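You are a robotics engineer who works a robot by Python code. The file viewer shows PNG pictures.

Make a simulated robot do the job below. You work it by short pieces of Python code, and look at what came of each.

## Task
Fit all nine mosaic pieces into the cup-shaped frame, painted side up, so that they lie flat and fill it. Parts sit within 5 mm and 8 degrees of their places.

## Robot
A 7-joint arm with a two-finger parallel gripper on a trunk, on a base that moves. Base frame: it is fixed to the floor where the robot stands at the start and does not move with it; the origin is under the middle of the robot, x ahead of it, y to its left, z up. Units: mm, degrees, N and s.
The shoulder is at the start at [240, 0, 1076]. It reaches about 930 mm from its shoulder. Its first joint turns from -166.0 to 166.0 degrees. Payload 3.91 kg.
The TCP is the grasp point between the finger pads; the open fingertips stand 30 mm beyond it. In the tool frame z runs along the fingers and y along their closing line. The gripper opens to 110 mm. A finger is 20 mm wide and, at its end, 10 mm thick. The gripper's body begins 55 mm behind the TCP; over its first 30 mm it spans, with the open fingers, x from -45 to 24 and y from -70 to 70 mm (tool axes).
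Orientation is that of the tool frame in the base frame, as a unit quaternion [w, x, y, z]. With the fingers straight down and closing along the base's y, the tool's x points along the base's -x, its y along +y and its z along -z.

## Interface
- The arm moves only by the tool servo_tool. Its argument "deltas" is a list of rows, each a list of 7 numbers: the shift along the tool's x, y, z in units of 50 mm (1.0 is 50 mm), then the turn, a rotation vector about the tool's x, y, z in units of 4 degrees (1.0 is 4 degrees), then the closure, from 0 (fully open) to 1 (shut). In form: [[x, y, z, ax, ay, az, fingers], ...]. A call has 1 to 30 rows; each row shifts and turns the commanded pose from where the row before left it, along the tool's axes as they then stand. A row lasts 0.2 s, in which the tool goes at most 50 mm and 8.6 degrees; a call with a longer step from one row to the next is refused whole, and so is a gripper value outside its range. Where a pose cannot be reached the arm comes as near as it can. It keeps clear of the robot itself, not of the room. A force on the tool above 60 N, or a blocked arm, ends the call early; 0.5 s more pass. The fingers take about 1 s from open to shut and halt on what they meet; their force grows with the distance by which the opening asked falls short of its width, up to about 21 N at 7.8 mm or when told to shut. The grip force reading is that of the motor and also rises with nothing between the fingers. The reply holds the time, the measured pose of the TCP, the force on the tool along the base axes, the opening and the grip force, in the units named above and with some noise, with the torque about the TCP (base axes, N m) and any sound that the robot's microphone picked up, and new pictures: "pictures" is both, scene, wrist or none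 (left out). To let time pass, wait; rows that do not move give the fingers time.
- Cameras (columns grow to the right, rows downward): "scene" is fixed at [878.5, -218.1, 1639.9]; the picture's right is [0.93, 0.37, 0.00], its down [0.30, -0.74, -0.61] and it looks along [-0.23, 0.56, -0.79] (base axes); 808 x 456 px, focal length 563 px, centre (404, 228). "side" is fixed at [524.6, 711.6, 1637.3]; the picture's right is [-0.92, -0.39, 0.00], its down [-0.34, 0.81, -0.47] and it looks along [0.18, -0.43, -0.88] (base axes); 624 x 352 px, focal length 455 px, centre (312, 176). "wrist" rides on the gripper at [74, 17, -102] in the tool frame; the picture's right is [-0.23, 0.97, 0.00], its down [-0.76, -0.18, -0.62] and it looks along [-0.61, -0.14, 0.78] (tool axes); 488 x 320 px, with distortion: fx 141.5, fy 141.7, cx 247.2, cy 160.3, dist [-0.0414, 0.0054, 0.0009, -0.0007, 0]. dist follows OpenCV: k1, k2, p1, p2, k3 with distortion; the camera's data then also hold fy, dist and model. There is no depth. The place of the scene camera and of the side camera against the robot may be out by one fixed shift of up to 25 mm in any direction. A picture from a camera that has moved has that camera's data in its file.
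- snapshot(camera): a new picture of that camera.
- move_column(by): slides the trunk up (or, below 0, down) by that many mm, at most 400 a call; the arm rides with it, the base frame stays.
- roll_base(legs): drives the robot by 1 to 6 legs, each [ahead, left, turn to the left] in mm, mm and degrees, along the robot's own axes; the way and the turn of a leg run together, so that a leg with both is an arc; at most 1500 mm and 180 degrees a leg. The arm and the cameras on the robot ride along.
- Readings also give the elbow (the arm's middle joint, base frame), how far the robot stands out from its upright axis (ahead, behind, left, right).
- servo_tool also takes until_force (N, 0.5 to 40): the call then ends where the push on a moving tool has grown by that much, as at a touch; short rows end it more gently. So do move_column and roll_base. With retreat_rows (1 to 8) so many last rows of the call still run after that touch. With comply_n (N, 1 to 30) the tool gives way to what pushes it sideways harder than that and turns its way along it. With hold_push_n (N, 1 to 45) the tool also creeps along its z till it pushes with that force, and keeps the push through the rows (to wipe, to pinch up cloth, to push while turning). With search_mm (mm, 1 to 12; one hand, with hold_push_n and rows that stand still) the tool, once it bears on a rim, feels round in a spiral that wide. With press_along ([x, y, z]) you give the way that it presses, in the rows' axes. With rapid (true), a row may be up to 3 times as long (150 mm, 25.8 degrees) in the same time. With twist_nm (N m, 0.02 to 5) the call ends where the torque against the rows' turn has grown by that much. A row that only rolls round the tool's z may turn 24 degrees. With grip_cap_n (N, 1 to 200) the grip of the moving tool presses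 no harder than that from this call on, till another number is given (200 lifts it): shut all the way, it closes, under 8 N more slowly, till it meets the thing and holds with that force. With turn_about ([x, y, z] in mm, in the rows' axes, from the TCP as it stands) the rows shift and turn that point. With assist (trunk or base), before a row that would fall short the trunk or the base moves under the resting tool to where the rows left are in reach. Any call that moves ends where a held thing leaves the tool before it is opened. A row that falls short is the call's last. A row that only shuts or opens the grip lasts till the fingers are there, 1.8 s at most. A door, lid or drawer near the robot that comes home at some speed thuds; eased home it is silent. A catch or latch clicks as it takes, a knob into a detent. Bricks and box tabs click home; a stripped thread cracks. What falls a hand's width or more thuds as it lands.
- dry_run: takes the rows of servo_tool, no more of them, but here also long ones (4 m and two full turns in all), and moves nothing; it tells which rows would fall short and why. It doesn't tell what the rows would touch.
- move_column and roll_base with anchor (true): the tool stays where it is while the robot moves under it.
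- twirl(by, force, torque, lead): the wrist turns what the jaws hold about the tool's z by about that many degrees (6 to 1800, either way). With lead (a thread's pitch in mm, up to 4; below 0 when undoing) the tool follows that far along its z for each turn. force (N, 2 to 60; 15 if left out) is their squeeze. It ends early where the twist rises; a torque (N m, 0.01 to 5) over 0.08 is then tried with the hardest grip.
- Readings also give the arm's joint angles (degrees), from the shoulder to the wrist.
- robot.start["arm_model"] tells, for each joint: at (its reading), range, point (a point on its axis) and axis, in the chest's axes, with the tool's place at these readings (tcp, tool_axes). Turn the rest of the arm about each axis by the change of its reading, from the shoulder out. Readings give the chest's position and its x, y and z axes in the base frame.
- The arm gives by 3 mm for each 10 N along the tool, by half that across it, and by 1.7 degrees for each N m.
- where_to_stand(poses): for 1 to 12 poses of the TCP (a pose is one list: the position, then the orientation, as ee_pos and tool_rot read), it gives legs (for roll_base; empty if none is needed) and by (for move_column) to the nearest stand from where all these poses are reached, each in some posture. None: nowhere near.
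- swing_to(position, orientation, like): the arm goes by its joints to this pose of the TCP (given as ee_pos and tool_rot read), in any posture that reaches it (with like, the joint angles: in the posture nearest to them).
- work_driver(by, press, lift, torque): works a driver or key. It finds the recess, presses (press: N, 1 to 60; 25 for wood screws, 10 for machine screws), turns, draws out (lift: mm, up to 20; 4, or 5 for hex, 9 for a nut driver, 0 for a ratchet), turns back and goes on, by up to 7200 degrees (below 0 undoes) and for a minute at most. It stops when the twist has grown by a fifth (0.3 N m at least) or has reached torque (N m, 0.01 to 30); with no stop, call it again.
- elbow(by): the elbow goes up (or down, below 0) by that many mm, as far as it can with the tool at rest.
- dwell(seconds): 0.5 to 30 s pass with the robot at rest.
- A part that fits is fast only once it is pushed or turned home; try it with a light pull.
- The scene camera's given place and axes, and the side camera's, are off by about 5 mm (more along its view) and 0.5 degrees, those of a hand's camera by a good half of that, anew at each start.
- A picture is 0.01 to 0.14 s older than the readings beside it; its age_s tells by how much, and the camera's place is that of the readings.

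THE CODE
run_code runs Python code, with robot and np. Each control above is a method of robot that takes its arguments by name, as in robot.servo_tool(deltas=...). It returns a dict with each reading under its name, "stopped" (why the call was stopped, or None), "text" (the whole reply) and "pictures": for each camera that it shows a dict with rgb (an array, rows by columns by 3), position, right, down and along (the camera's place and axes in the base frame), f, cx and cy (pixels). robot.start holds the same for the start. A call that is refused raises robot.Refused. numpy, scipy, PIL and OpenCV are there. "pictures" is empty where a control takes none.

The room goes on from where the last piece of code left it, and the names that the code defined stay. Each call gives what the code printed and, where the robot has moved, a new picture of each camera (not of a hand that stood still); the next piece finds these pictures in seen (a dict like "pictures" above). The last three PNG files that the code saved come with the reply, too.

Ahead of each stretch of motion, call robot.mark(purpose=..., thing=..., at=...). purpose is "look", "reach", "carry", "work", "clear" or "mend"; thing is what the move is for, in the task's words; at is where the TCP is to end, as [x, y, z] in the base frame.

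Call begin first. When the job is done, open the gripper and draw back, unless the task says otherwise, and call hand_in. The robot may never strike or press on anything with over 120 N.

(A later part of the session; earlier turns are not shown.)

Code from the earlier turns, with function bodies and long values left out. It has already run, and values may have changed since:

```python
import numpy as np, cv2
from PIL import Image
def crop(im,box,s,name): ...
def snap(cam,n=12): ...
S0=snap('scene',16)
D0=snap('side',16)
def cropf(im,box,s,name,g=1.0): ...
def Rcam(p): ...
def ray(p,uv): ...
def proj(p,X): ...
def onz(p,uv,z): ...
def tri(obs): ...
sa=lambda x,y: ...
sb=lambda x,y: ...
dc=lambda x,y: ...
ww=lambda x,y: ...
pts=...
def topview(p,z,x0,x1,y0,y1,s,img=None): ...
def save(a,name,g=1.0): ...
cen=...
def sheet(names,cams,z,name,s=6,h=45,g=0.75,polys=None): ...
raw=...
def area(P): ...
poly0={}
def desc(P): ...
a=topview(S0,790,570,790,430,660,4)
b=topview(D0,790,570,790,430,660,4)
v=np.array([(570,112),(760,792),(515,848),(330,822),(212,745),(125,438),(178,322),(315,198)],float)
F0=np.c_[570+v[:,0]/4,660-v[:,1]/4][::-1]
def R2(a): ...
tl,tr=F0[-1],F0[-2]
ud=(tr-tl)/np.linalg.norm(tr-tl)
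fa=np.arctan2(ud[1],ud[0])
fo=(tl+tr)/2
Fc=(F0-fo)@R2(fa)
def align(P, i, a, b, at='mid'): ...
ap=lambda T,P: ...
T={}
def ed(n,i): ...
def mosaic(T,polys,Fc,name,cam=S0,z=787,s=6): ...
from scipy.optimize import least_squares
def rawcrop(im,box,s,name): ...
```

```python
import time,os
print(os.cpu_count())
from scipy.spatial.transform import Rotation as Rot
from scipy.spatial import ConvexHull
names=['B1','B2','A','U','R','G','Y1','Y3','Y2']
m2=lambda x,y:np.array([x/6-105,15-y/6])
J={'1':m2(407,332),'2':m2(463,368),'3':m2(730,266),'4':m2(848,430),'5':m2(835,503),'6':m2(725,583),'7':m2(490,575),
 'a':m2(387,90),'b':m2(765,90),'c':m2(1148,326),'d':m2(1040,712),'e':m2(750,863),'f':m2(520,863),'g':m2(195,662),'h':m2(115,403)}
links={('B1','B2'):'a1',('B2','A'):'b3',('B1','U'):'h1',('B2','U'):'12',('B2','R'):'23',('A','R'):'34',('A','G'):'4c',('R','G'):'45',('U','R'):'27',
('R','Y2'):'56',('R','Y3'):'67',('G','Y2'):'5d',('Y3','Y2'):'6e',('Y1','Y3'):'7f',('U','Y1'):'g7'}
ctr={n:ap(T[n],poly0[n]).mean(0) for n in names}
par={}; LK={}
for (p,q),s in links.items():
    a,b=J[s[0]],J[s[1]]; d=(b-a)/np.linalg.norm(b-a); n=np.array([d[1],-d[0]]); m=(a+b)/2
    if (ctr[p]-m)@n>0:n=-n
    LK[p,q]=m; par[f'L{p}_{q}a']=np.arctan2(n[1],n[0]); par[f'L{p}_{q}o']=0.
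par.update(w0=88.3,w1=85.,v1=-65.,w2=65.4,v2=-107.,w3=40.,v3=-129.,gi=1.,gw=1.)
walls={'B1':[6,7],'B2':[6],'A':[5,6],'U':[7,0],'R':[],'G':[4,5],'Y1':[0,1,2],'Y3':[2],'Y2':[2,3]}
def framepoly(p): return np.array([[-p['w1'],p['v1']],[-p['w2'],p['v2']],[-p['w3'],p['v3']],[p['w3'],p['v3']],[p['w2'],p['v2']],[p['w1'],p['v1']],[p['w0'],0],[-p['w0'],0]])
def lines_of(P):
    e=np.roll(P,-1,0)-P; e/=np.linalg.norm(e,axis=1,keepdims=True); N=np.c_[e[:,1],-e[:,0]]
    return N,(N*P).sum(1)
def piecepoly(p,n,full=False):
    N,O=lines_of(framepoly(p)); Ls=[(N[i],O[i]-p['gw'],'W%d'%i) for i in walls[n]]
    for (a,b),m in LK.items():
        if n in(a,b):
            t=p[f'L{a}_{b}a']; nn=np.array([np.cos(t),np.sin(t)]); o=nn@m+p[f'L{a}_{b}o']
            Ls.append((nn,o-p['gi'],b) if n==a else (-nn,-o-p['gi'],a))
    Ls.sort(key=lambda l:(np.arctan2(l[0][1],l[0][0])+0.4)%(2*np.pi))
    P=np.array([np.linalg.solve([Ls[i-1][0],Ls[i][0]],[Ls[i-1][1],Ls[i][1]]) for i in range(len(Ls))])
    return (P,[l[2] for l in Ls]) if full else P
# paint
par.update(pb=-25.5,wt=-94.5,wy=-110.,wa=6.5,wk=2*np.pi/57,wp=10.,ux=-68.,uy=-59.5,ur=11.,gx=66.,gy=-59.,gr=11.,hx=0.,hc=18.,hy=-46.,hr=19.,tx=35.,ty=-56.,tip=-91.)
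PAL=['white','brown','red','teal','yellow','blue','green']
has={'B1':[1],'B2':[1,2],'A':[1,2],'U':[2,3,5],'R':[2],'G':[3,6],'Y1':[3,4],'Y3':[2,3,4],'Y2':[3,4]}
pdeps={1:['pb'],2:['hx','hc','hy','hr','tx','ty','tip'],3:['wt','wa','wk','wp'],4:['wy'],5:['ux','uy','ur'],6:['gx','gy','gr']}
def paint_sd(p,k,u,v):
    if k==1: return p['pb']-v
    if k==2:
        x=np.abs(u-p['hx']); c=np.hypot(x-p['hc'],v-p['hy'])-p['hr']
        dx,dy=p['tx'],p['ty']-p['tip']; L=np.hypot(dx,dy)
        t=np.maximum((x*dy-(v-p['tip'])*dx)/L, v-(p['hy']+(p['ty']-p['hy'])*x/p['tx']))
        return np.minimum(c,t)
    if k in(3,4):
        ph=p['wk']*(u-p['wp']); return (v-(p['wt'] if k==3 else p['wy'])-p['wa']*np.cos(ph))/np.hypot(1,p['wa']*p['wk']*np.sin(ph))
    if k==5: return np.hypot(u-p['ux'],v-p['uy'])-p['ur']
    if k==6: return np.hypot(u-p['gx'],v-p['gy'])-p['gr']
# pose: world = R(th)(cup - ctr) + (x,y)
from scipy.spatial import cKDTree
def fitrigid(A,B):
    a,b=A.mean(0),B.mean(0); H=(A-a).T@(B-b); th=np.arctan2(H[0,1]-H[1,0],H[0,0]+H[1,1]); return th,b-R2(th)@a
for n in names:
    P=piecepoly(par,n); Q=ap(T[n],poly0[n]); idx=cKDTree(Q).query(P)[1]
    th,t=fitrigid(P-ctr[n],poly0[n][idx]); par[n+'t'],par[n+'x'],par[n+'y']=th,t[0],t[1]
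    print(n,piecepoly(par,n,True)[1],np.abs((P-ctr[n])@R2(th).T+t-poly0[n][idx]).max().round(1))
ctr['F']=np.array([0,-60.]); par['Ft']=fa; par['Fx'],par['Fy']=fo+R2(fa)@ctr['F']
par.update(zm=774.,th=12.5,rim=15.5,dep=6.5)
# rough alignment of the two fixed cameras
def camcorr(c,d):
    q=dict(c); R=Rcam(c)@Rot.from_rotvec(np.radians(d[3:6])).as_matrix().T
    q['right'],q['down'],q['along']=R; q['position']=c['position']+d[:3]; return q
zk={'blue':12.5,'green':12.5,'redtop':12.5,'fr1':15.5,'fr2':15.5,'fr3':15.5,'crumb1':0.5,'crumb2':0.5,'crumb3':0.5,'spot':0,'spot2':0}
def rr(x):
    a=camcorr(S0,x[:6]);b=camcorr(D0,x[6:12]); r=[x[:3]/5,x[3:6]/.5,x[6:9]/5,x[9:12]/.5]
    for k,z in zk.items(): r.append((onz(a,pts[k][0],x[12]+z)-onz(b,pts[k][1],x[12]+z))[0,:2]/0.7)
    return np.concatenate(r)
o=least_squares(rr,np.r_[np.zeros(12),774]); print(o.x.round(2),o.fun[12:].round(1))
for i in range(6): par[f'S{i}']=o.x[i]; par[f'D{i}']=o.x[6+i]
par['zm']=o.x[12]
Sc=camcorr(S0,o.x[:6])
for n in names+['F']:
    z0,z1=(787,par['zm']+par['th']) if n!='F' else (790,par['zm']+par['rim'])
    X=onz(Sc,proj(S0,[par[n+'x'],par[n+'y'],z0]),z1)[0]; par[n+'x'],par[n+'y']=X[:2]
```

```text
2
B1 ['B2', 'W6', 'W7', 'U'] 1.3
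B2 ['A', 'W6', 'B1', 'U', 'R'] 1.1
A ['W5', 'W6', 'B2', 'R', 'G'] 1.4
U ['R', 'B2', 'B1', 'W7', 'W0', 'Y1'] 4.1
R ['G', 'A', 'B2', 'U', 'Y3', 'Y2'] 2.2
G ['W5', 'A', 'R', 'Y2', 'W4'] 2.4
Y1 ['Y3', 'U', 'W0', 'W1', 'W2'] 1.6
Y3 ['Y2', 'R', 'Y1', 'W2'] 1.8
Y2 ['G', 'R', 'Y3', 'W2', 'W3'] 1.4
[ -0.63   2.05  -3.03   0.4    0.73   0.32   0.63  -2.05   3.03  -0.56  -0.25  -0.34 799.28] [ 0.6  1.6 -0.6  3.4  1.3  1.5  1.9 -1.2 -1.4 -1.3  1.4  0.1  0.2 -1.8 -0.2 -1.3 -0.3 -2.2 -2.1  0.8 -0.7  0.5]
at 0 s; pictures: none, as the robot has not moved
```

```python
SS=3
YC=np.array([[.299,.587,.114],[-.168736,-.331264,.5],[.5,-.418688,-.081312]],np.float32); YCi=np.linalg.inv(YC).astype(np.float32)
def snap(cam,n=12):
    L=[];Ps=[]
    for i in range(n):
        p=robot.snapshot(camera=cam)['pictures'][cam]
        L.append(p['rgb'].astype(np.float32)); Ps.append(p)
    q=dict(p); q['img']=np.mean(L,0)
    for k in('position','right','down','along'): q[k]=np.mean([x[k] for x in Ps],0)
    q['psd']=np.std([x['position'] for x in Ps],0)
    return q
W0=snap('wrist',24); print(W0['psd'],W0['position'])
def camof(p,v):
    """corrected camera of a view"""
    c=v['cam']; k=v['k']; d=np.array([p[f'{k}{i}'] for i in range(6)])
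    R=Rcam(c); pos=np.array(c['position'],float)
    if k=='W':
        pos=pos+R.T@d[:3]; R=Rot.from_rotvec(np.radians(d[3:])).as_matrix()@R
        e=np.array([p.get(f"{v['id']}e{i}",0.) for i in range(6)])
        if e.any(): pos=pos+e[:3]; R=R@Rot.from_rotvec(np.radians(e[3:])).as_matrix().T
    else:
        pos=pos+d[:3]; R=R@Rot.from_rotvec(np.radians(d[3:])).as_matrix().T
    q=dict(c); q['position']=pos; q['right'],q['down'],q['along']=R; q['R']=R
    return q
def normgrid(c,x0,y0,x1,y1):
    xs=x0-.5+(np.arange((x1-x0)*SS)+.5)/SS; ys=y0-.5+(np.arange((y1-y0)*SS)+.5)/SS
    U,V=np.meshgrid(xs,ys); xd=(U-c['cx'])/c['f']; yd=(V-c['cy'])/c.get('fy',c['f']); x,y=xd.copy(),yd.copy()
    if 'dist' in c:
        k1,k2,p1,p2,k3=c['dist']
        for _ in range(15):
            r2=x*x+y*y; g=1+k1*r2+k2*r2**2+k3*r2**3
            x,y=(xd-2*p1*x*y-p2*(r2+2*x*x))/g,(yd-p1*(r2+2*y*y)-2*p2*x*y)/g
    return x.astype(np.float32),y.astype(np.float32)
def pose3(p,key,n):
    """R,t of the top face: world=R@[cup-ctr,0]+t"""
    R=Rot.from_euler('z',p[key+'t']).as_matrix()
    if key+'rx' in p: R=Rot.from_rotvec([p[key+'rx'],p[key+'ry'],0]).as_matrix()@R
    if key+'z' in p: z=p[key+'z']
    elif n=='F': z=p['zm']+p['rim']
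    elif key.endswith('@'): z=p['zm']+p['rim']-p['dep']+p['th']
    else: z=p['zm']+p['th']
    return R,np.array([p[key+'x'],p[key+'y'],z])
def planegrid(c,R,t,n,gx,gy):
    M=(R.T@c['R'].T).astype(np.float32); C=R.T@(c['position']-t); C[:2]+=ctr[n]; C=C.astype(np.float32)
    dz=M[2,0]*gx+M[2,1]*gy+M[2,2]; s=-C[2]/np.minimum(dz,-1e-3)
    return C[0]+s*(M[0,0]*gx+M[0,1]*gy+M[0,2]),C[1]+s*(M[1,0]*gx+M[1,1]*gy+M[1,2]),C
def cover(sd,w): return np.clip(.5-sd/w,0,1)
def polysd(P,u,v):
    N,O=lines_of(P); N=N.astype(np.float32);O=O.astype(np.float32)
    return np.stack([N[i,0]*u+N[i,1]*v-O[i] for i in range(len(P))])
def layers(p,c,key,n,gx,gy):
    R,t=pose3(p,key,n); u,v,C=planegrid(c,R,t,n,gx,gy)
    h,w_=u.shape; i,j=h//2,w_//2
    w=np.float32(1.2*max(np.hypot(u[i,j+1]-u[i,j],v[i,j+1]-v[i,j]),np.hypot(u[i+1,j]-u[i,j],v[i+1,j]-v[i,j])))
    if n=='F':
        P=framepoly(p); B=C[:2]+(P-C[:2])*C[2]/(C[2]+p['dep'])
        s1=polysd(P,u,v); s2=polysd(B,u,v); a=cover(s1.max(0),w); b=cover(np.maximum(s1.max(0),s2.max(0)),w); f=s2.argmax(0)
        return {'rimtop':1-a,'bg':b,**{f's{k}':(a-b)*(f==k) for k in range(len(P)) if (lines_of(P)[0][k]@(C[:2]-P[k]))<0}},s1.max(0)/(w*SS/1.2),s2.max(0)/(w*SS/1.2)
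    P=piecepoly(p,n); B=C[:2]+(P-C[:2])*C[2]/(C[2]+p['th'])
    H=np.vstack([P,B]); H=H[ConvexHull(H).vertices]
    s1=polysd(P,u,v); a=cover(s1.max(0),w); sh=polysd(H,u,v).max(0); s=np.maximum(cover(sh,w),a)
    N,O=lines_of(P); cs=N@C[:2]-O; vis=[k for k in range(len(P)) if cs[k]>0]
    out={'bg':1-s}
    if vis:
        f=np.stack([s1[k]/np.float32(cs[k]) for k in vis]).argmax(0)
        for m,k in enumerate(vis): out[f's{k}']=(s-a)*(f==m)
    rem=a
    for k in sorted(has[n],key=lambda k:{2:0,5:1,6:2,1:3,4:4,3:5}[k]):
        q=cover(paint_sd(p,k,u,v).astype(np.float32),w); out[PAL[k]]=rem*q; rem=rem*(1-q)
    out['white']=rem
    return out,sh/(w*SS/1.2),None
def down(a,sig):
    return cv2.GaussianBlur(a,(0,0),max(sig,.05)*SS,borderType=cv2.BORDER_REPLICATE)[SS//2::SS,SS//2::SS]
def shade(p,k,L,col):
    g=np.float32(p[k+'gam']); acc=0
    for nm,a in L.items(): acc=acc+a[...,None]*col[nm]**g if col[nm].ndim==1 else acc+a[...,None]*cv2.resize(col[nm]**g,None,fx=SS,fy=SS,interpolation=cv2.INTER_LINEAR)
    im=np.maximum(down(acc.astype(np.float32),p[k+'sig']),1e-6)**(1/g)
    if p[k+'shp']!=0: im=im+np.float32(p[k+'shp'])*(im-cv2.GaussianBlur(im,(0,0),p[k+'shs'],borderType=cv2.BORDER_REPLICATE))
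    y=np.clip(im,0,1)@YC.T
    y[...,1:]=cv2.GaussianBlur(np.ascontiguousarray(y[...,1:]),(7,7),max(p[k+'chr'],.1),borderType=cv2.BORDER_REPLICATE)
    return np.minimum(y@YCi.T,1)
DEF={'white':(235,235,230),'brown':(85,65,65),'red':(190,65,70),'teal':(75,150,160),'yellow':(228,190,70),'blue':(75,115,210),'green':(70,125,85)}
def nconv(val,w,s):
    num=cv2.GaussianBlur(val*w[...,None],(0,0),s)+1e-3*cv2.GaussianBlur(val*w[...,None],(0,0),4*s)+1e-7*(val*w[...,None]).sum((0,1))/max(w.sum(),1e-6)
    den=cv2.GaussianBlur(w,(0,0),s)+1e-3*cv2.GaussianBlur(w,(0,0),4*s)+1e-7
    return (num/den[...,None]).astype(np.float32)
class Block:
    def __init__(s,p,v,n,key=None,mask=None,mar=6):
        s.v,s.n,s.key=v,n,key or n; c=camof(p,v); R,t=pose3(p,s.key,n)
        P=(framepoly(p) if n=='F' else piecepoly(p,n))-ctr[n]
        X=np.vstack([np.c_[P,np.zeros(len(P))],np.c_[P,np.full(len(P),-p['th'])]])@R.T+t; uv=proj(c,X)
        Hh,Ww=c['img'].shape[:2]
        s.box=x0,y0,x1,y1=max(int(uv[:,0].min())-mar,0),max(int(uv[:,1].min())-mar,0),min(int(uv[:,0].max())+mar+2,Ww),min(int(uv[:,1].max())+mar+2,Hh)
        s.gx,s.gy=normgrid(c,*s.box); s.obs=(c['img'][y0:y1,x0:x1]/255).astype(np.float32)
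        m=mask if mask is not None else v.get('mask')
        s.ok=np.ones(s.obs.shape[:2],bool) if m is None else m[y0:y1,x0:x1]
        s.col={}; s.update(p,6)
    def update(s,p,it=2):
        k=s.v['k']; L,sd,sd2=layers(p,camof(p,s.v),s.key,s.n,s.gx,s.gy)
        A={nm:down(a.astype(np.float32),max(p[k+'sig'],.5)) for nm,a in L.items()}; sd=sd[1::3,1::3]
        mg=1.0+1.5*p[k+'sig']
        if s.n=='F':
            sd2=np.maximum(sd,sd2[1::3,1::3]); s.use=s.ok&(sd<mg+.7)&(sd2>-mg-.7)
            s.col['rimtop']=nconv(s.obs,(s.ok&(sd>mg)&(sd<mg+1.5)).astype(np.float32),4); s.col['bg']=nconv(s.obs,(s.ok&(sd2<-mg)&(sd2>-mg-1.5)).astype(np.float32),2.5)
        else:
            s.use=s.ok&(sd<mg+.5)
            s.col['bg']=nconv(s.obs,(s.ok&(sd>mg)&(sd<mg+1.8)).astype(np.float32),2)
        for nm in L:
            if nm not in s.col:
                m=(A[nm]>.9)&s.ok
                s.col[nm]=(np.median(s.obs[m],0) if m.sum()>3 else np.array(DEF.get(nm,(60,45,38)))/255).astype(np.float32)
        for _ in range(it):
            r=(s.obs-shade(p,k,L,s.col))*s.use[...,None]
            for nm in L:
                if s.col[nm].ndim==1:
                    a=A[nm]**2*s.use; hi=.42 if nm[0]=='s' else 1.15
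                    s.col[nm]=np.clip(s.col[nm]+(a[...,None]*r).sum((0,1))/(a.sum()+2),.03,hi).astype(np.float32)
        s.pred=shade(p,k,L,s.col)
    def res(s,p):
        L,_,_=layers(p,camof(p,s.v),s.key,s.n,s.gx,s.gy)
        for nm in L:
            if nm not in s.col: s.col[nm]=np.array([.22,.17,.15],np.float32)
        return (((shade(p,s.v['k'],L,s.col)-s.obs)[s.use]@YC.T)*255).ravel()
    def deps(s):
        k=s.v['k']; d=[s.key+a for a in('t','x','y','z','rx','ry')]+[f'{k}{i}' for i in range(6)]+[k+a for a in('gam','sig','shp','shs','chr')]+['zm']+[f"{s.v['id']}e{i}" for i in range(6)]
        fr=['w0','w1','v1','w2','v2','w3','v3']
        if s.n=='F': return d+fr+['rim','dep']
        d+=['th','gi']+(['rim','dep'] if s.key.endswith('@') else [])+(['gw']+fr if walls[s.n] else [])
        for (a,b) in LK:
            if s.n in(a,b): d+=[f'L{a}_{b}a',f'L{a}_{b}o']
        for q in has[s.n]: d+=pdeps[q]
        return d
def step_of(k):
    if k=='wk': return 2e-4
    if k[0]=='L' and k[-1]=='a' or (k[-1]=='t' and k!='wt') or k[-2:] in('rx','ry'): return .005
    if k[-3:] in('gam','sig','shp','shs','chr'): return .03
    if k[-1] in '345' and (k[0] in 'SDW' and len(k)==2 or k[-2]=='e'): return .01 if k[0] in 'SD' else .04
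    return .15
def solve(p,blocks,free,prior,iters=3,sig=14.,verbose=True):
    free=[k for k in free if k in p]; ix={k:i for i,k in enumerate(free)}
    for it in range(iters):
        H=np.zeros((len(free),)*2); g=np.zeros(len(free)); cost=0;cnt=0
        for b in blocks:
            r=b.res(p); d=[k for k in dict.fromkeys(b.deps()) if k in ix]
            if not d or len(r)==0: continue
            sg=b.v.get('sig',sig); w=1/(1+(r/(1.3*sg))**2)/sg**2
            Jm=np.empty((len(r),len(d)))
            for j,k in enumerate(d):
                q=dict(p); h=step_of(k)*(1 if it%2 else -1); q[k]+=h; Jm[:,j]=(b.res(q)-r)/h
            ii=[ix[k] for k in d]; H[np.ix_(ii,ii)]+=Jm.T@(Jm*w[:,None]); g[ii]+=Jm.T@(w*r); cost+=(r**2).sum(); cnt+=len(r)
        for k,i in ix.items():
            if k in prior: m,s_=prior[k]; H[i,i]+=1/s_**2; g[i]+=(p[k]-m)/s_**2
            H[i,i]+=1/(step_of(k)*(60 if k[0] not in 'SD' or len(k)>2 else 150))**2
        C=np.linalg.inv(H); dx=-C@g
        for k,i in ix.items(): p[k]+=dx[i]
        for b in blocks: b.update(p)
        if verbose: print(it,'rms',round(np.sqrt(cost/max(cnt,1)),2),'max step',round(max(abs(dx[i])/step_of(k)*.15 for k,i in ix.items()),2))
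    return {k:np.sqrt(C[i,i]) for k,i in ix.items()}
def showblocks(bl,name,s=4,W=1700):
    tiles=[]
    for b in bl:
        r=np.where(b.use[...,None],.5+(b.obs-b.pred)*1.5,.3*b.obs)
        t=np.clip(np.hstack([b.obs,b.pred,r]),0,1); tiles.append(cv2.resize((t*255).astype(np.uint8),None,fx=s,fy=s,interpolation=cv2.INTER_NEAREST))
    W=max(W,max(t.shape[1] for t in tiles)); out=np.zeros((6000,W,3),np.uint8); x=y=hh=0
    for t in tiles:
        if x+t.shape[1]>W: x=0;y+=hh+4;hh=0
        out[y:y+t.shape[0],x:x+t.shape[1]]=t; x+=t.shape[1]+6; hh=max(hh,t.shape[0])
    Image.fromarray(out[:y+hh]).save(name)
for k in 'SD': par.update({k+'gam':1.3,k+'sig':.35,k+'shp':.6,k+'shs':1.,k+'chr':.7})
par.update(Wgam=1.3,Wsig=.9,Wshp=0.,Wshs=1.,Wchr=.7); par.update({f'W{i}':0. for i in range(6)})
vS={'cam':S0,'k':'S','id':'s0'}; vD={'cam':D0,'k':'D','id':'d0'}; vW={'cam':W0,'k':'W','id':'w0'}
# start from the rough cameras, with the mat at the height that the wrist picture supports
wp={'blue':ww(1092,388),'crumb1':ww(1225,341)}
def rr(x):
    a=camcorr(S0,x[:6]);b=camcorr(D0,x[6:12]); r=[x[:3]/5,x[3:6]/.5,x[6:9]/5,x[9:12]/.5,[(x[12]-775)/1]]
    for k,z in zk.items(): r.append((onz(a,pts[k][0],x[12]+z)-onz(b,pts[k][1],x[12]+z))[0,:2]/0.7)
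    return np.concatenate(r)
old=camof(par,vS); zo=par['zm']
o=least_squares(rr,np.r_[np.zeros(12),774]); print(o.x.round(2),o.fun[13:].round(1))
for i in range(6): par[f'S{i}']=o.x[i]; par[f'D{i}']=o.x[6+i]
par['zm']=o.x[12]
for n in names+['F']:
    h=par['th'] if n!='F' else par['rim']
    par[n+'x'],par[n+'y']=onz(camof(par,vS),proj(old,[par[n+'x'],par[n+'y'],zo+h]),par['zm']+h)[0,:2]
t0=time.time()
BS=[Block(par,vS,n) for n in names+['F']]; BD=[Block(par,vD,n) for n in names+['F']]
print(time.time()-t0)
posekeys=[n+a for n in names+['F'] for a in 'txy']
prior={}
for k in 'SD':
    for i in range(6): prior[f'{k}{i}']=(0,8 if i<3 else .5)
for i in range(6): prior[f'W{i}']=(0,3 if i<3 else .3)
sd=solve(par,BS,posekeys,prior,4); print(time.time()-t0)
sd=solve(par,BD,[f'D{i}' for i in range(6)],prior,4); print(time.time()-t0)
showblocks(BS,'a.png',3); showblocks(BD,'b.png',3)
```

```text
[0. 0. 0.] [ 554.6 -136.7 1114. ]
[  0.96  -2.73  -6.18   0.13   0.56   0.29  -0.96   2.73  -0.26  -0.18  -0.13  -0.28 775.26] [ 0.3  1.3 -1.   3.6  1.5  1.9  2.  -2.  -1.6 -0.7  1.6  0.5  0.2 -2.  -0.1 -1.3  0.1 -2.4 -2.2  0.9 -0.7  0.3]
0.928184986114502
0 rms 16.43 max step 0.47
1 rms 15.46 max step 0.3
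2 rms 14.96 max step 0.19
3 rms 14.61 max step 0.14
3.9758265018463135
0 rms 18.49 max step 0.63
1 rms 17.16 max step 0.56
2 rms 16.52 max step 0.46
3 rms 16.08 max step 0.61
8.244331121444702
at 0 s; pictures: a.png, b.png
```

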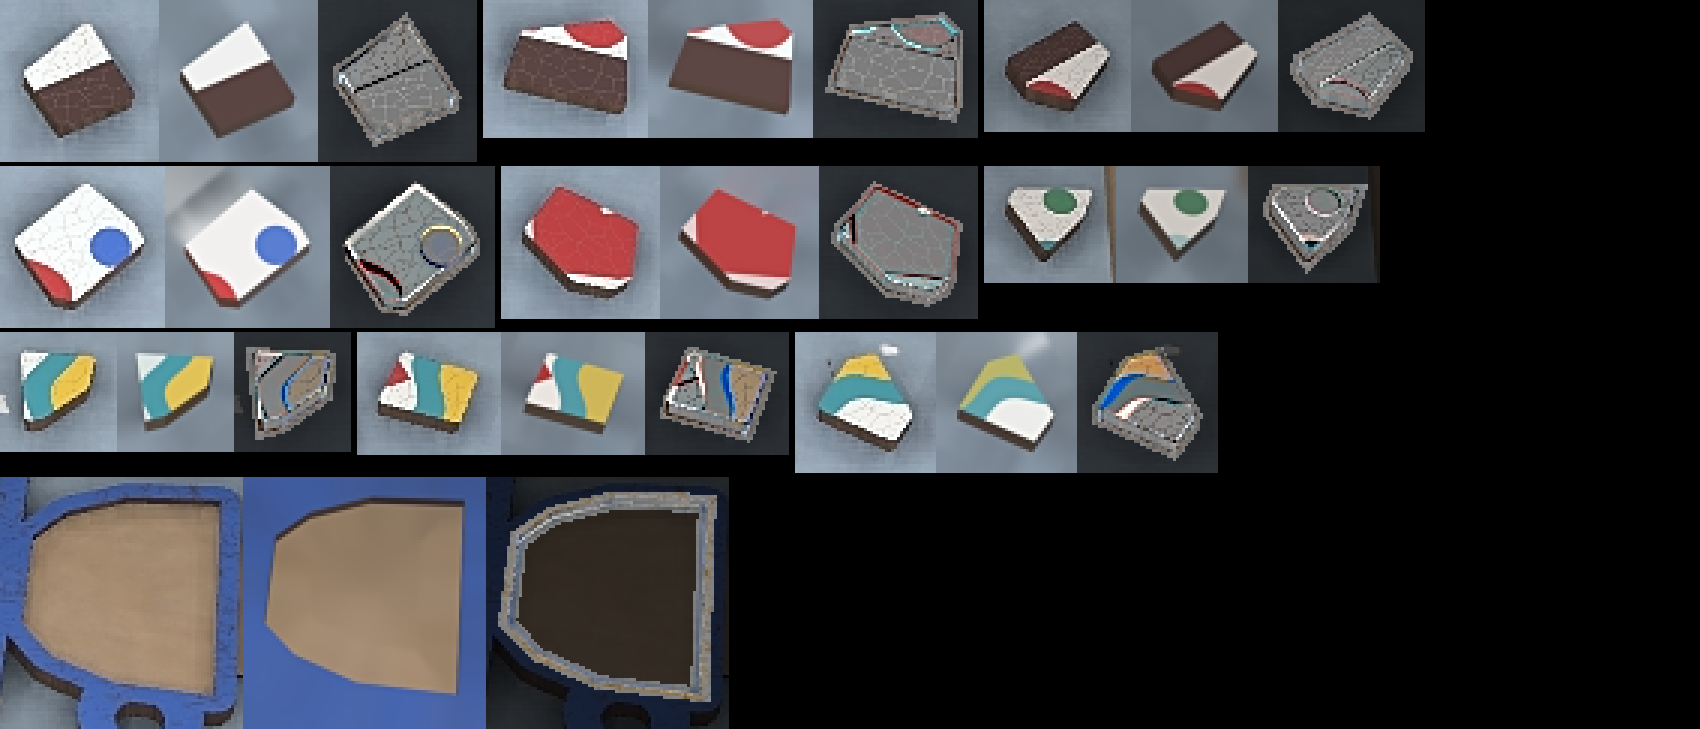

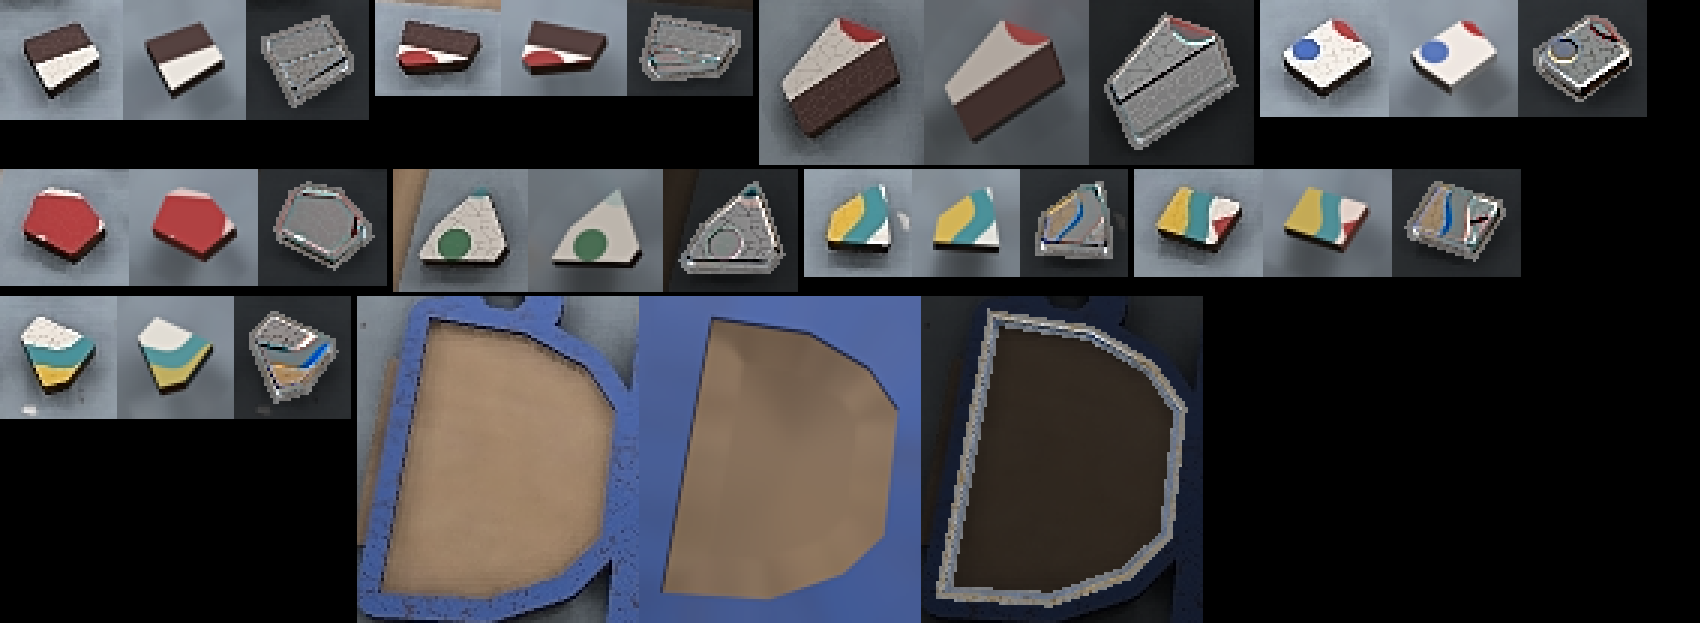

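```python
linekeys=[k for k in par if k[0]=='L']; paintkeys=sum(pdeps.values(),[]); frkeys=['w0','w1','v1','w2','v2','w3','v3']
prior['zm']=(775,1)
t0=time.time()
allk=posekeys+linekeys+paintkeys+frkeys+['gi','gw','th','rim','dep','zm']+[f'{k}{i}' for k in 'SD' for i in range(6)]
sd=solve(par,BS+BD,allk,prior,5,sig=30); print(time.time()-t0)
psf=[k+a for k in 'SD' for a in('gam','sig','shp','shs','chr')]
for k in psf: prior[k]=(par[k],.3)
sd=solve(par,BS+BD,allk+psf,prior,4); print(time.time()-t0)
print({k:round(par[k],2) for k in paintkeys+frkeys+['gi','gw','th','rim','dep','zm']+psf+[f'{k}{i}' for k in 'SD' for i in range(6)]})
showblocks(BS,'a.png',4); showblocks(BD,'b.png',4)
```

```text
0 rms 15.01 max step 1.97
1 rms 11.96 max step 1.46
2 rms 9.96 max step 1.24
3 rms 8.54 max step 0.81
4 rms 7.53 max step 0.63
49.102816104888916
0 rms 7.19 max step 1.93
1 rms 6.47 max step 1.28
2 rms 6.32 max step 0.75
3 rms 6.28 max step 0.42
92.36590671539307
{'pb': np.float64(-25.36), 'hx': np.float64(-0.21), 'hc': np.float64(18.83), 'hy': np.float64(-46.52), 'hr': np.float64(19.6), 'tx': np.float64(35.27), 'ty': np.float64(-58.26), 'tip': np.float64(-93.38), 'wt': np.float64(-95.74), 'wa': np.float64(5.89), 'wk': np.float64(0.1), 'wp': np.float64(15.01), 'wy': np.float64(-112.9), 'ux': np.float64(-67.07), 'uy': np.float64(-57.04), 'ur': np.float64(10.97), 'gx': np.float64(67.01), 'gy': np.float64(-57.03), 'gr': np.float64(11.04), 'w0': np.float64(88.5), 'w1': np.float64(84.6), 'v1': np.float64(-64.44), 'w2': np.float64(66.24), 'v2': np.float64(-106.99), 'w3': np.float64(40.38), 'v3': np.float64(-128.7), 'gi': np.float64(0.69), 'gw': np.float64(0.56), 'th': np.float64(14.03), 'rim': np.float64(14.55), 'dep': np.float64(6.0), 'zm': np.float64(774.77), 'Sgam': np.float64(2.18), 'Ssig':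 np.float64(0.23), 'Sshp': np.float64(0.82), 'Sshs': np.float64(0.82), 'Schr': np.float64(1.14), 'Dgam': np.float64(1.85), 'Dsig': np.float64(0.27), 'Dshp': np.float64(1.01), 'Dshs': np.float64(0.67), 'Dchr': np.float64(1.11), 'S0': np.float64(1.27), 'S1': np.float64(-2.7), 'S2': np.float64(-4.22), 'S3': np.float64(0.09), 'S4': np.float64(0.24), 'S5': np.float64(0.32), 'D0': np.float64(-2.35), 'D1': np.float64(4.55), 'D2': np.float64(1.3), 'D3': np.float64(-0.22), 'D4': np.float64(-0.36), 'D5': np.float64(-0.09)}
at 0 s; pictures: a.png, b.png
```

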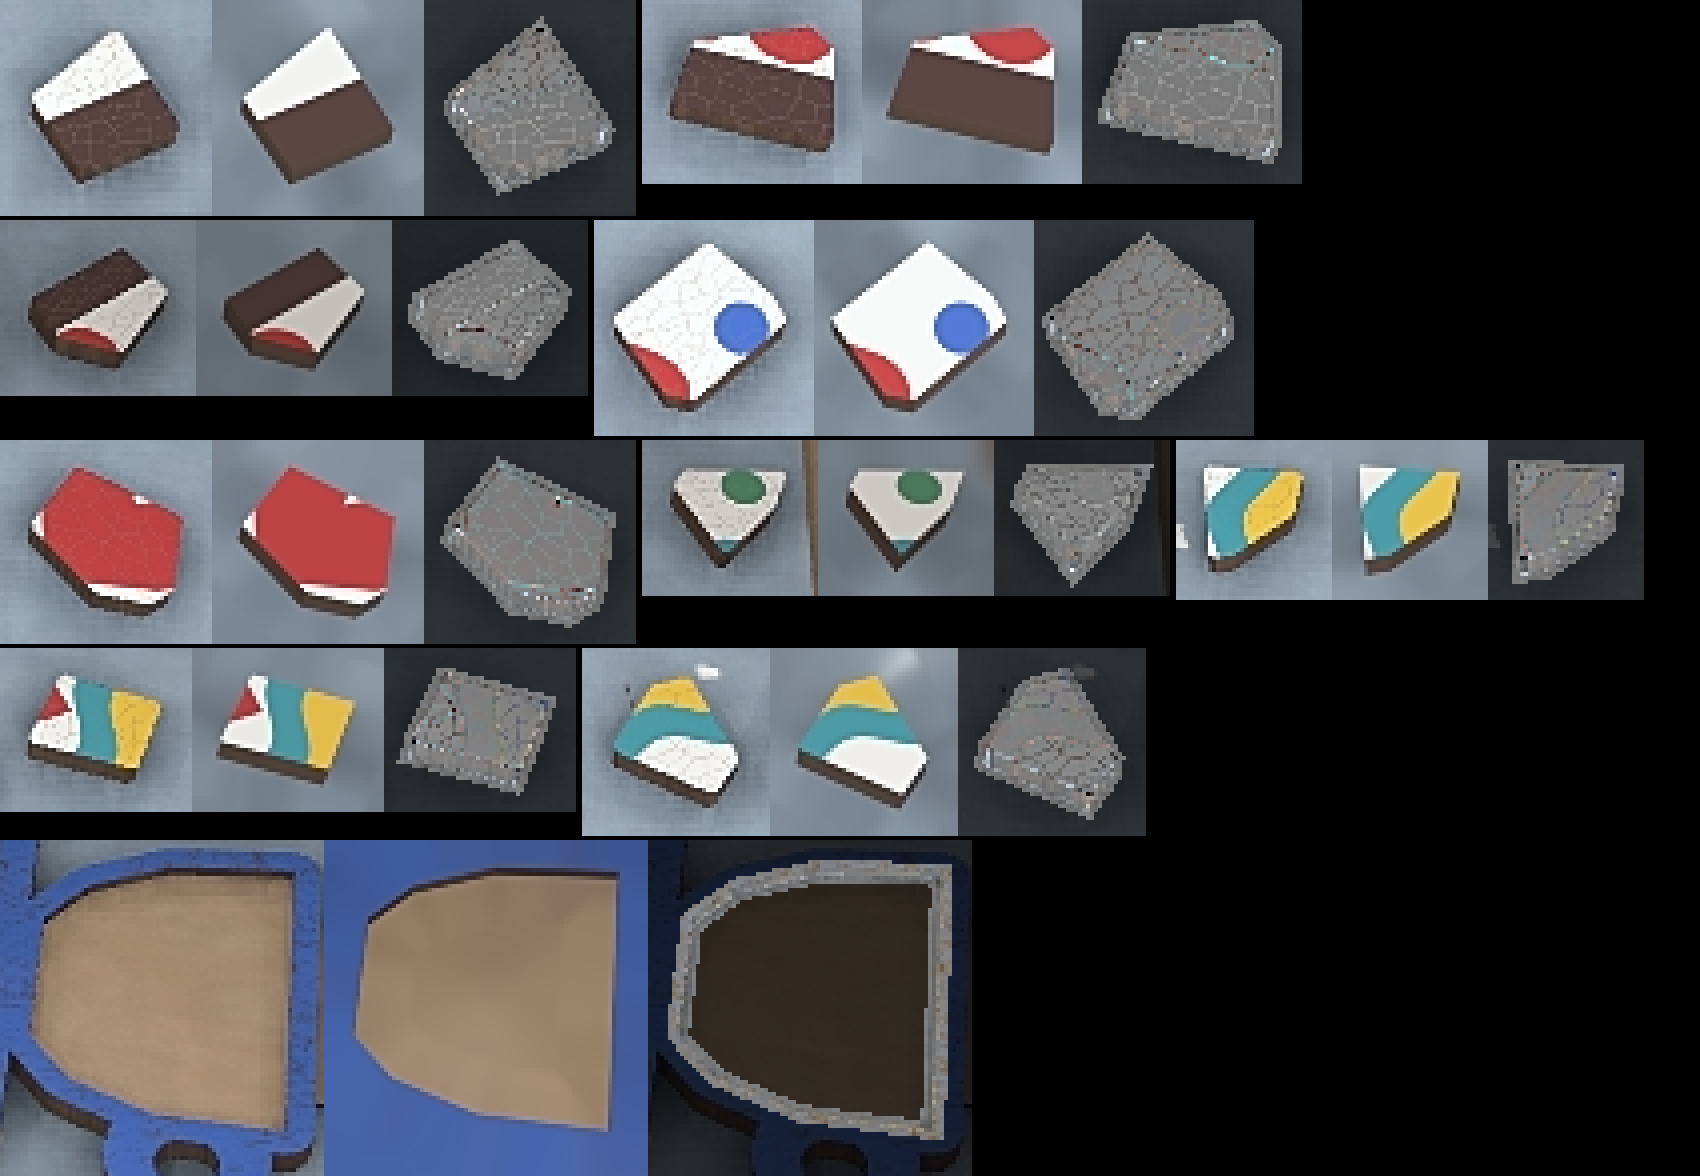

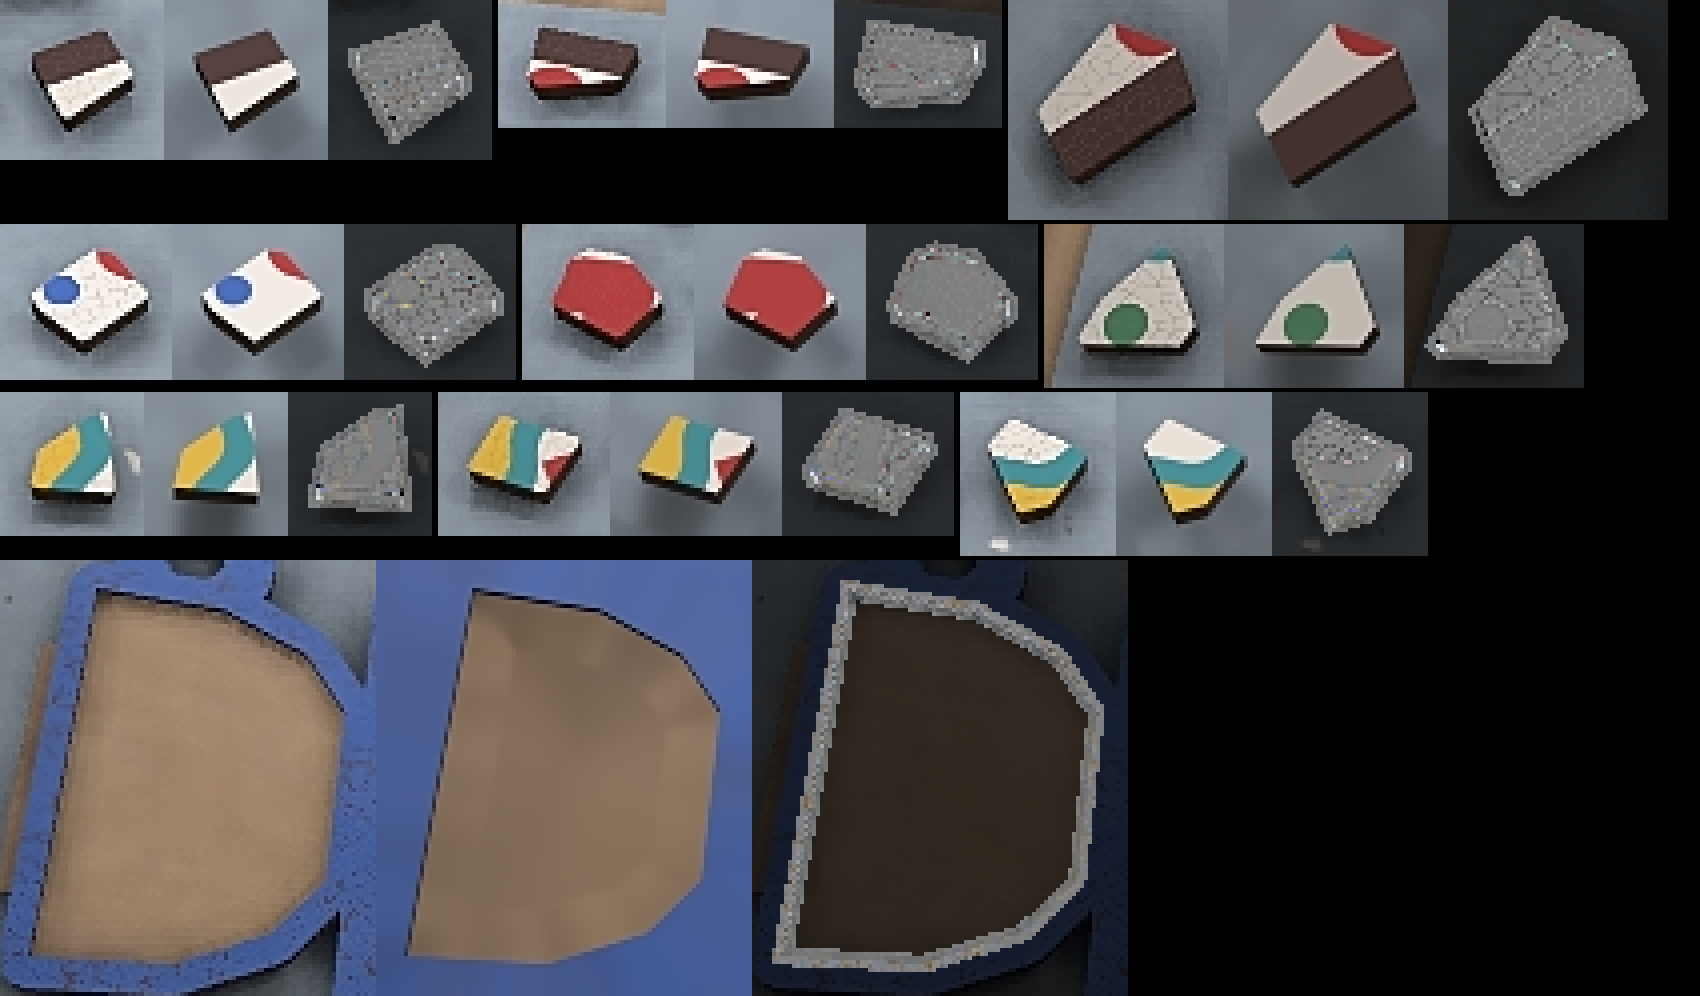

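```python
def cutpoly(p,n):
    P=piecepoly(p,n); out=[]
    for i in range(len(P)):
        a=P[i-1]-P[i]; b=P[(i+1)%len(P)]-P[i]; a/=np.linalg.norm(a); b/=np.linalg.norm(b)
        h=np.arccos(a@b)/2; d=max(p['ca']*(1/np.sin(h)-1)+p['cb']*np.cos(h),.02); l=d/np.cos(h)
        out+=[P[i]+a*l,P[i]+b*l]
    return np.array(out)
def layers(p,c,key,n,gx,gy):
    R,t=pose3(p,key,n); u,v,C=planegrid(c,R,t,n,gx,gy)
    h,w_=u.shape; i,j=h//2,w_//2
    w=np.float32(1.2*max(np.hypot(u[i,j+1]-u[i,j],v[i,j+1]-v[i,j]),np.hypot(u[i+1,j]-u[i,j],v[i+1,j]-v[i,j])))
    if n=='F':
        P=framepoly(p); B=C[:2]+(P-C[:2])*C[2]/(C[2]+p['dep'])
        s1=polysd(P,u,v); s2=polysd(B,u,v); a=cover(s1.max(0),w); b=cover(np.maximum(s1.max(0),s2.max(0)),w); f=s2.argmax(0)
        return {'rimtop':1-a,'bg':b,**{f's{k}':(a-b)*(f==k) for k in range(len(P)) if (lines_of(P)[0][k]@(C[:2]-P[k]))<0}},s1.max(0)/(w*SS/1.2),s2.max(0)/(w*SS/1.2)
    P=piecepoly(p,n); Pc=cutpoly(p,n); B=C[:2]+(Pc-C[:2])*C[2]/(C[2]+p['th'])
    H=np.vstack([Pc,B]); H=H[ConvexHull(H).vertices]
    a=cover(polysd(Pc,u,v).max(0),w); sh=polysd(H,u,v).max(0); s=np.maximum(cover(sh,w),a)
    N,O=lines_of(P); cs=N@C[:2]-O; vis=[k for k in range(len(P)) if cs[k]>0]
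    out={'bg':1-s}
    if vis:
        f=np.stack([(np.float32(N[k,0])*u+np.float32(N[k,1])*v-np.float32(O[k]))/np.float32(cs[k]) for k in vis]).argmax(0)
        for m,k in enumerate(vis): out[f's{k}']=(s-a)*(f==m)
    rem=a
    for k in sorted(has[n],key=lambda k:{2:0,5:1,6:2,1:3,4:4,3:5}[k]):
        q=cover(paint_sd(p,k,u,v).astype(np.float32),w); out[PAL[k]]=rem*q; rem=rem*(1-q)
    out['white']=rem
    return out,sh/(w*SS/1.2),None
par.update(ca=2.,cb=.3,Wgam=2.2,Sgam=2.2,Dgam=2.2)
_d=Block.deps
Block.deps=lambda s:_d(s)+([] if s.n=='F' else ['ca','cb'])
psf=[k for k in psf if 'gam' not in k]
t0=time.time()
sd=solve(par,BS+BD,allk+psf+['ca','cb'],prior,4); print(time.time()-t0)
def show(keys): print(' '.join(f'{k}={par[k]:.2f}' for k in keys))
camk=[f'{k}{i}' for k in 'SDW' for i in range(6)]
show(frkeys+['gi','gw','th','rim','dep','zm','ca','cb']+psf+camk)
def overlay(p,v,name,keys=None,s=3,box=None):
    c=camof(p,v); im=cv2.resize(np.clip(c['img'],0,255).astype(np.uint8),None,fx=s,fy=s,interpolation=cv2.INTER_CUBIC)
    for key in keys or names+['F']:
        n=key.rstrip('@#'); R,t=pose3(p,key,n); P=(framepoly(p) if n=='F' else piecepoly(p,n))-ctr[n]
        P=np.concatenate([np.linspace(P[i],P[(i+1)%len(P)],6) for i in range(len(P))])
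        X=np.c_[P,np.zeros(len(P))]@R.T+t
        cc=(X-c['position'])@c['R'].T
        if (np.hypot(cc[:,0],cc[:,1])>2.6*cc[:,2]).any(): continue
        uv=(proj(c,X)+.5)*s-.5
        cv2.polylines(im,[np.round(uv*16).astype(np.int32)],True,(0,255,0),1,cv2.LINE_AA,4)
    if box: im=im[box[1]*s:box[3]*s,box[0]*s:box[2]*s]
    Image.fromarray(im).save(name)
overlay(par,vW,'a.png',s=7,box=(300,30,488,190))
```

```text
0 rms 5.85 max step 0.87
1 rms 5.74 max step 0.16
2 rms 5.7 max step 0.29
3 rms 5.69 max step 0.13
42.823161602020264
w0=88.59 w1=84.60 v1=-64.35 w2=66.44 v2=-106.68 w3=40.41 v3=-128.70 gi=0.65 gw=0.55 th=14.01 rim=14.50 dep=6.10 zm=774.80 ca=3.05 cb=0.13 Ssig=0.22 Sshp=0.86 Sshs=0.83 Schr=1.15 Dsig=0.23 Dshp=0.88 Dshs=0.73 Dchr=1.13 S0=1.24 S1=-2.52 S2=-4.13 S3=0.08 S4=0.23 S5=0.32 D0=-2.26 D1=4.72 D2=1.09 D3=-0.23 D4=-0.36 D5=-0.09 W0=0.00 W1=0.00 W2=0.00 W3=0.00 W4=0.00 W5=0.00
at 0 s; pictures: a.png
```

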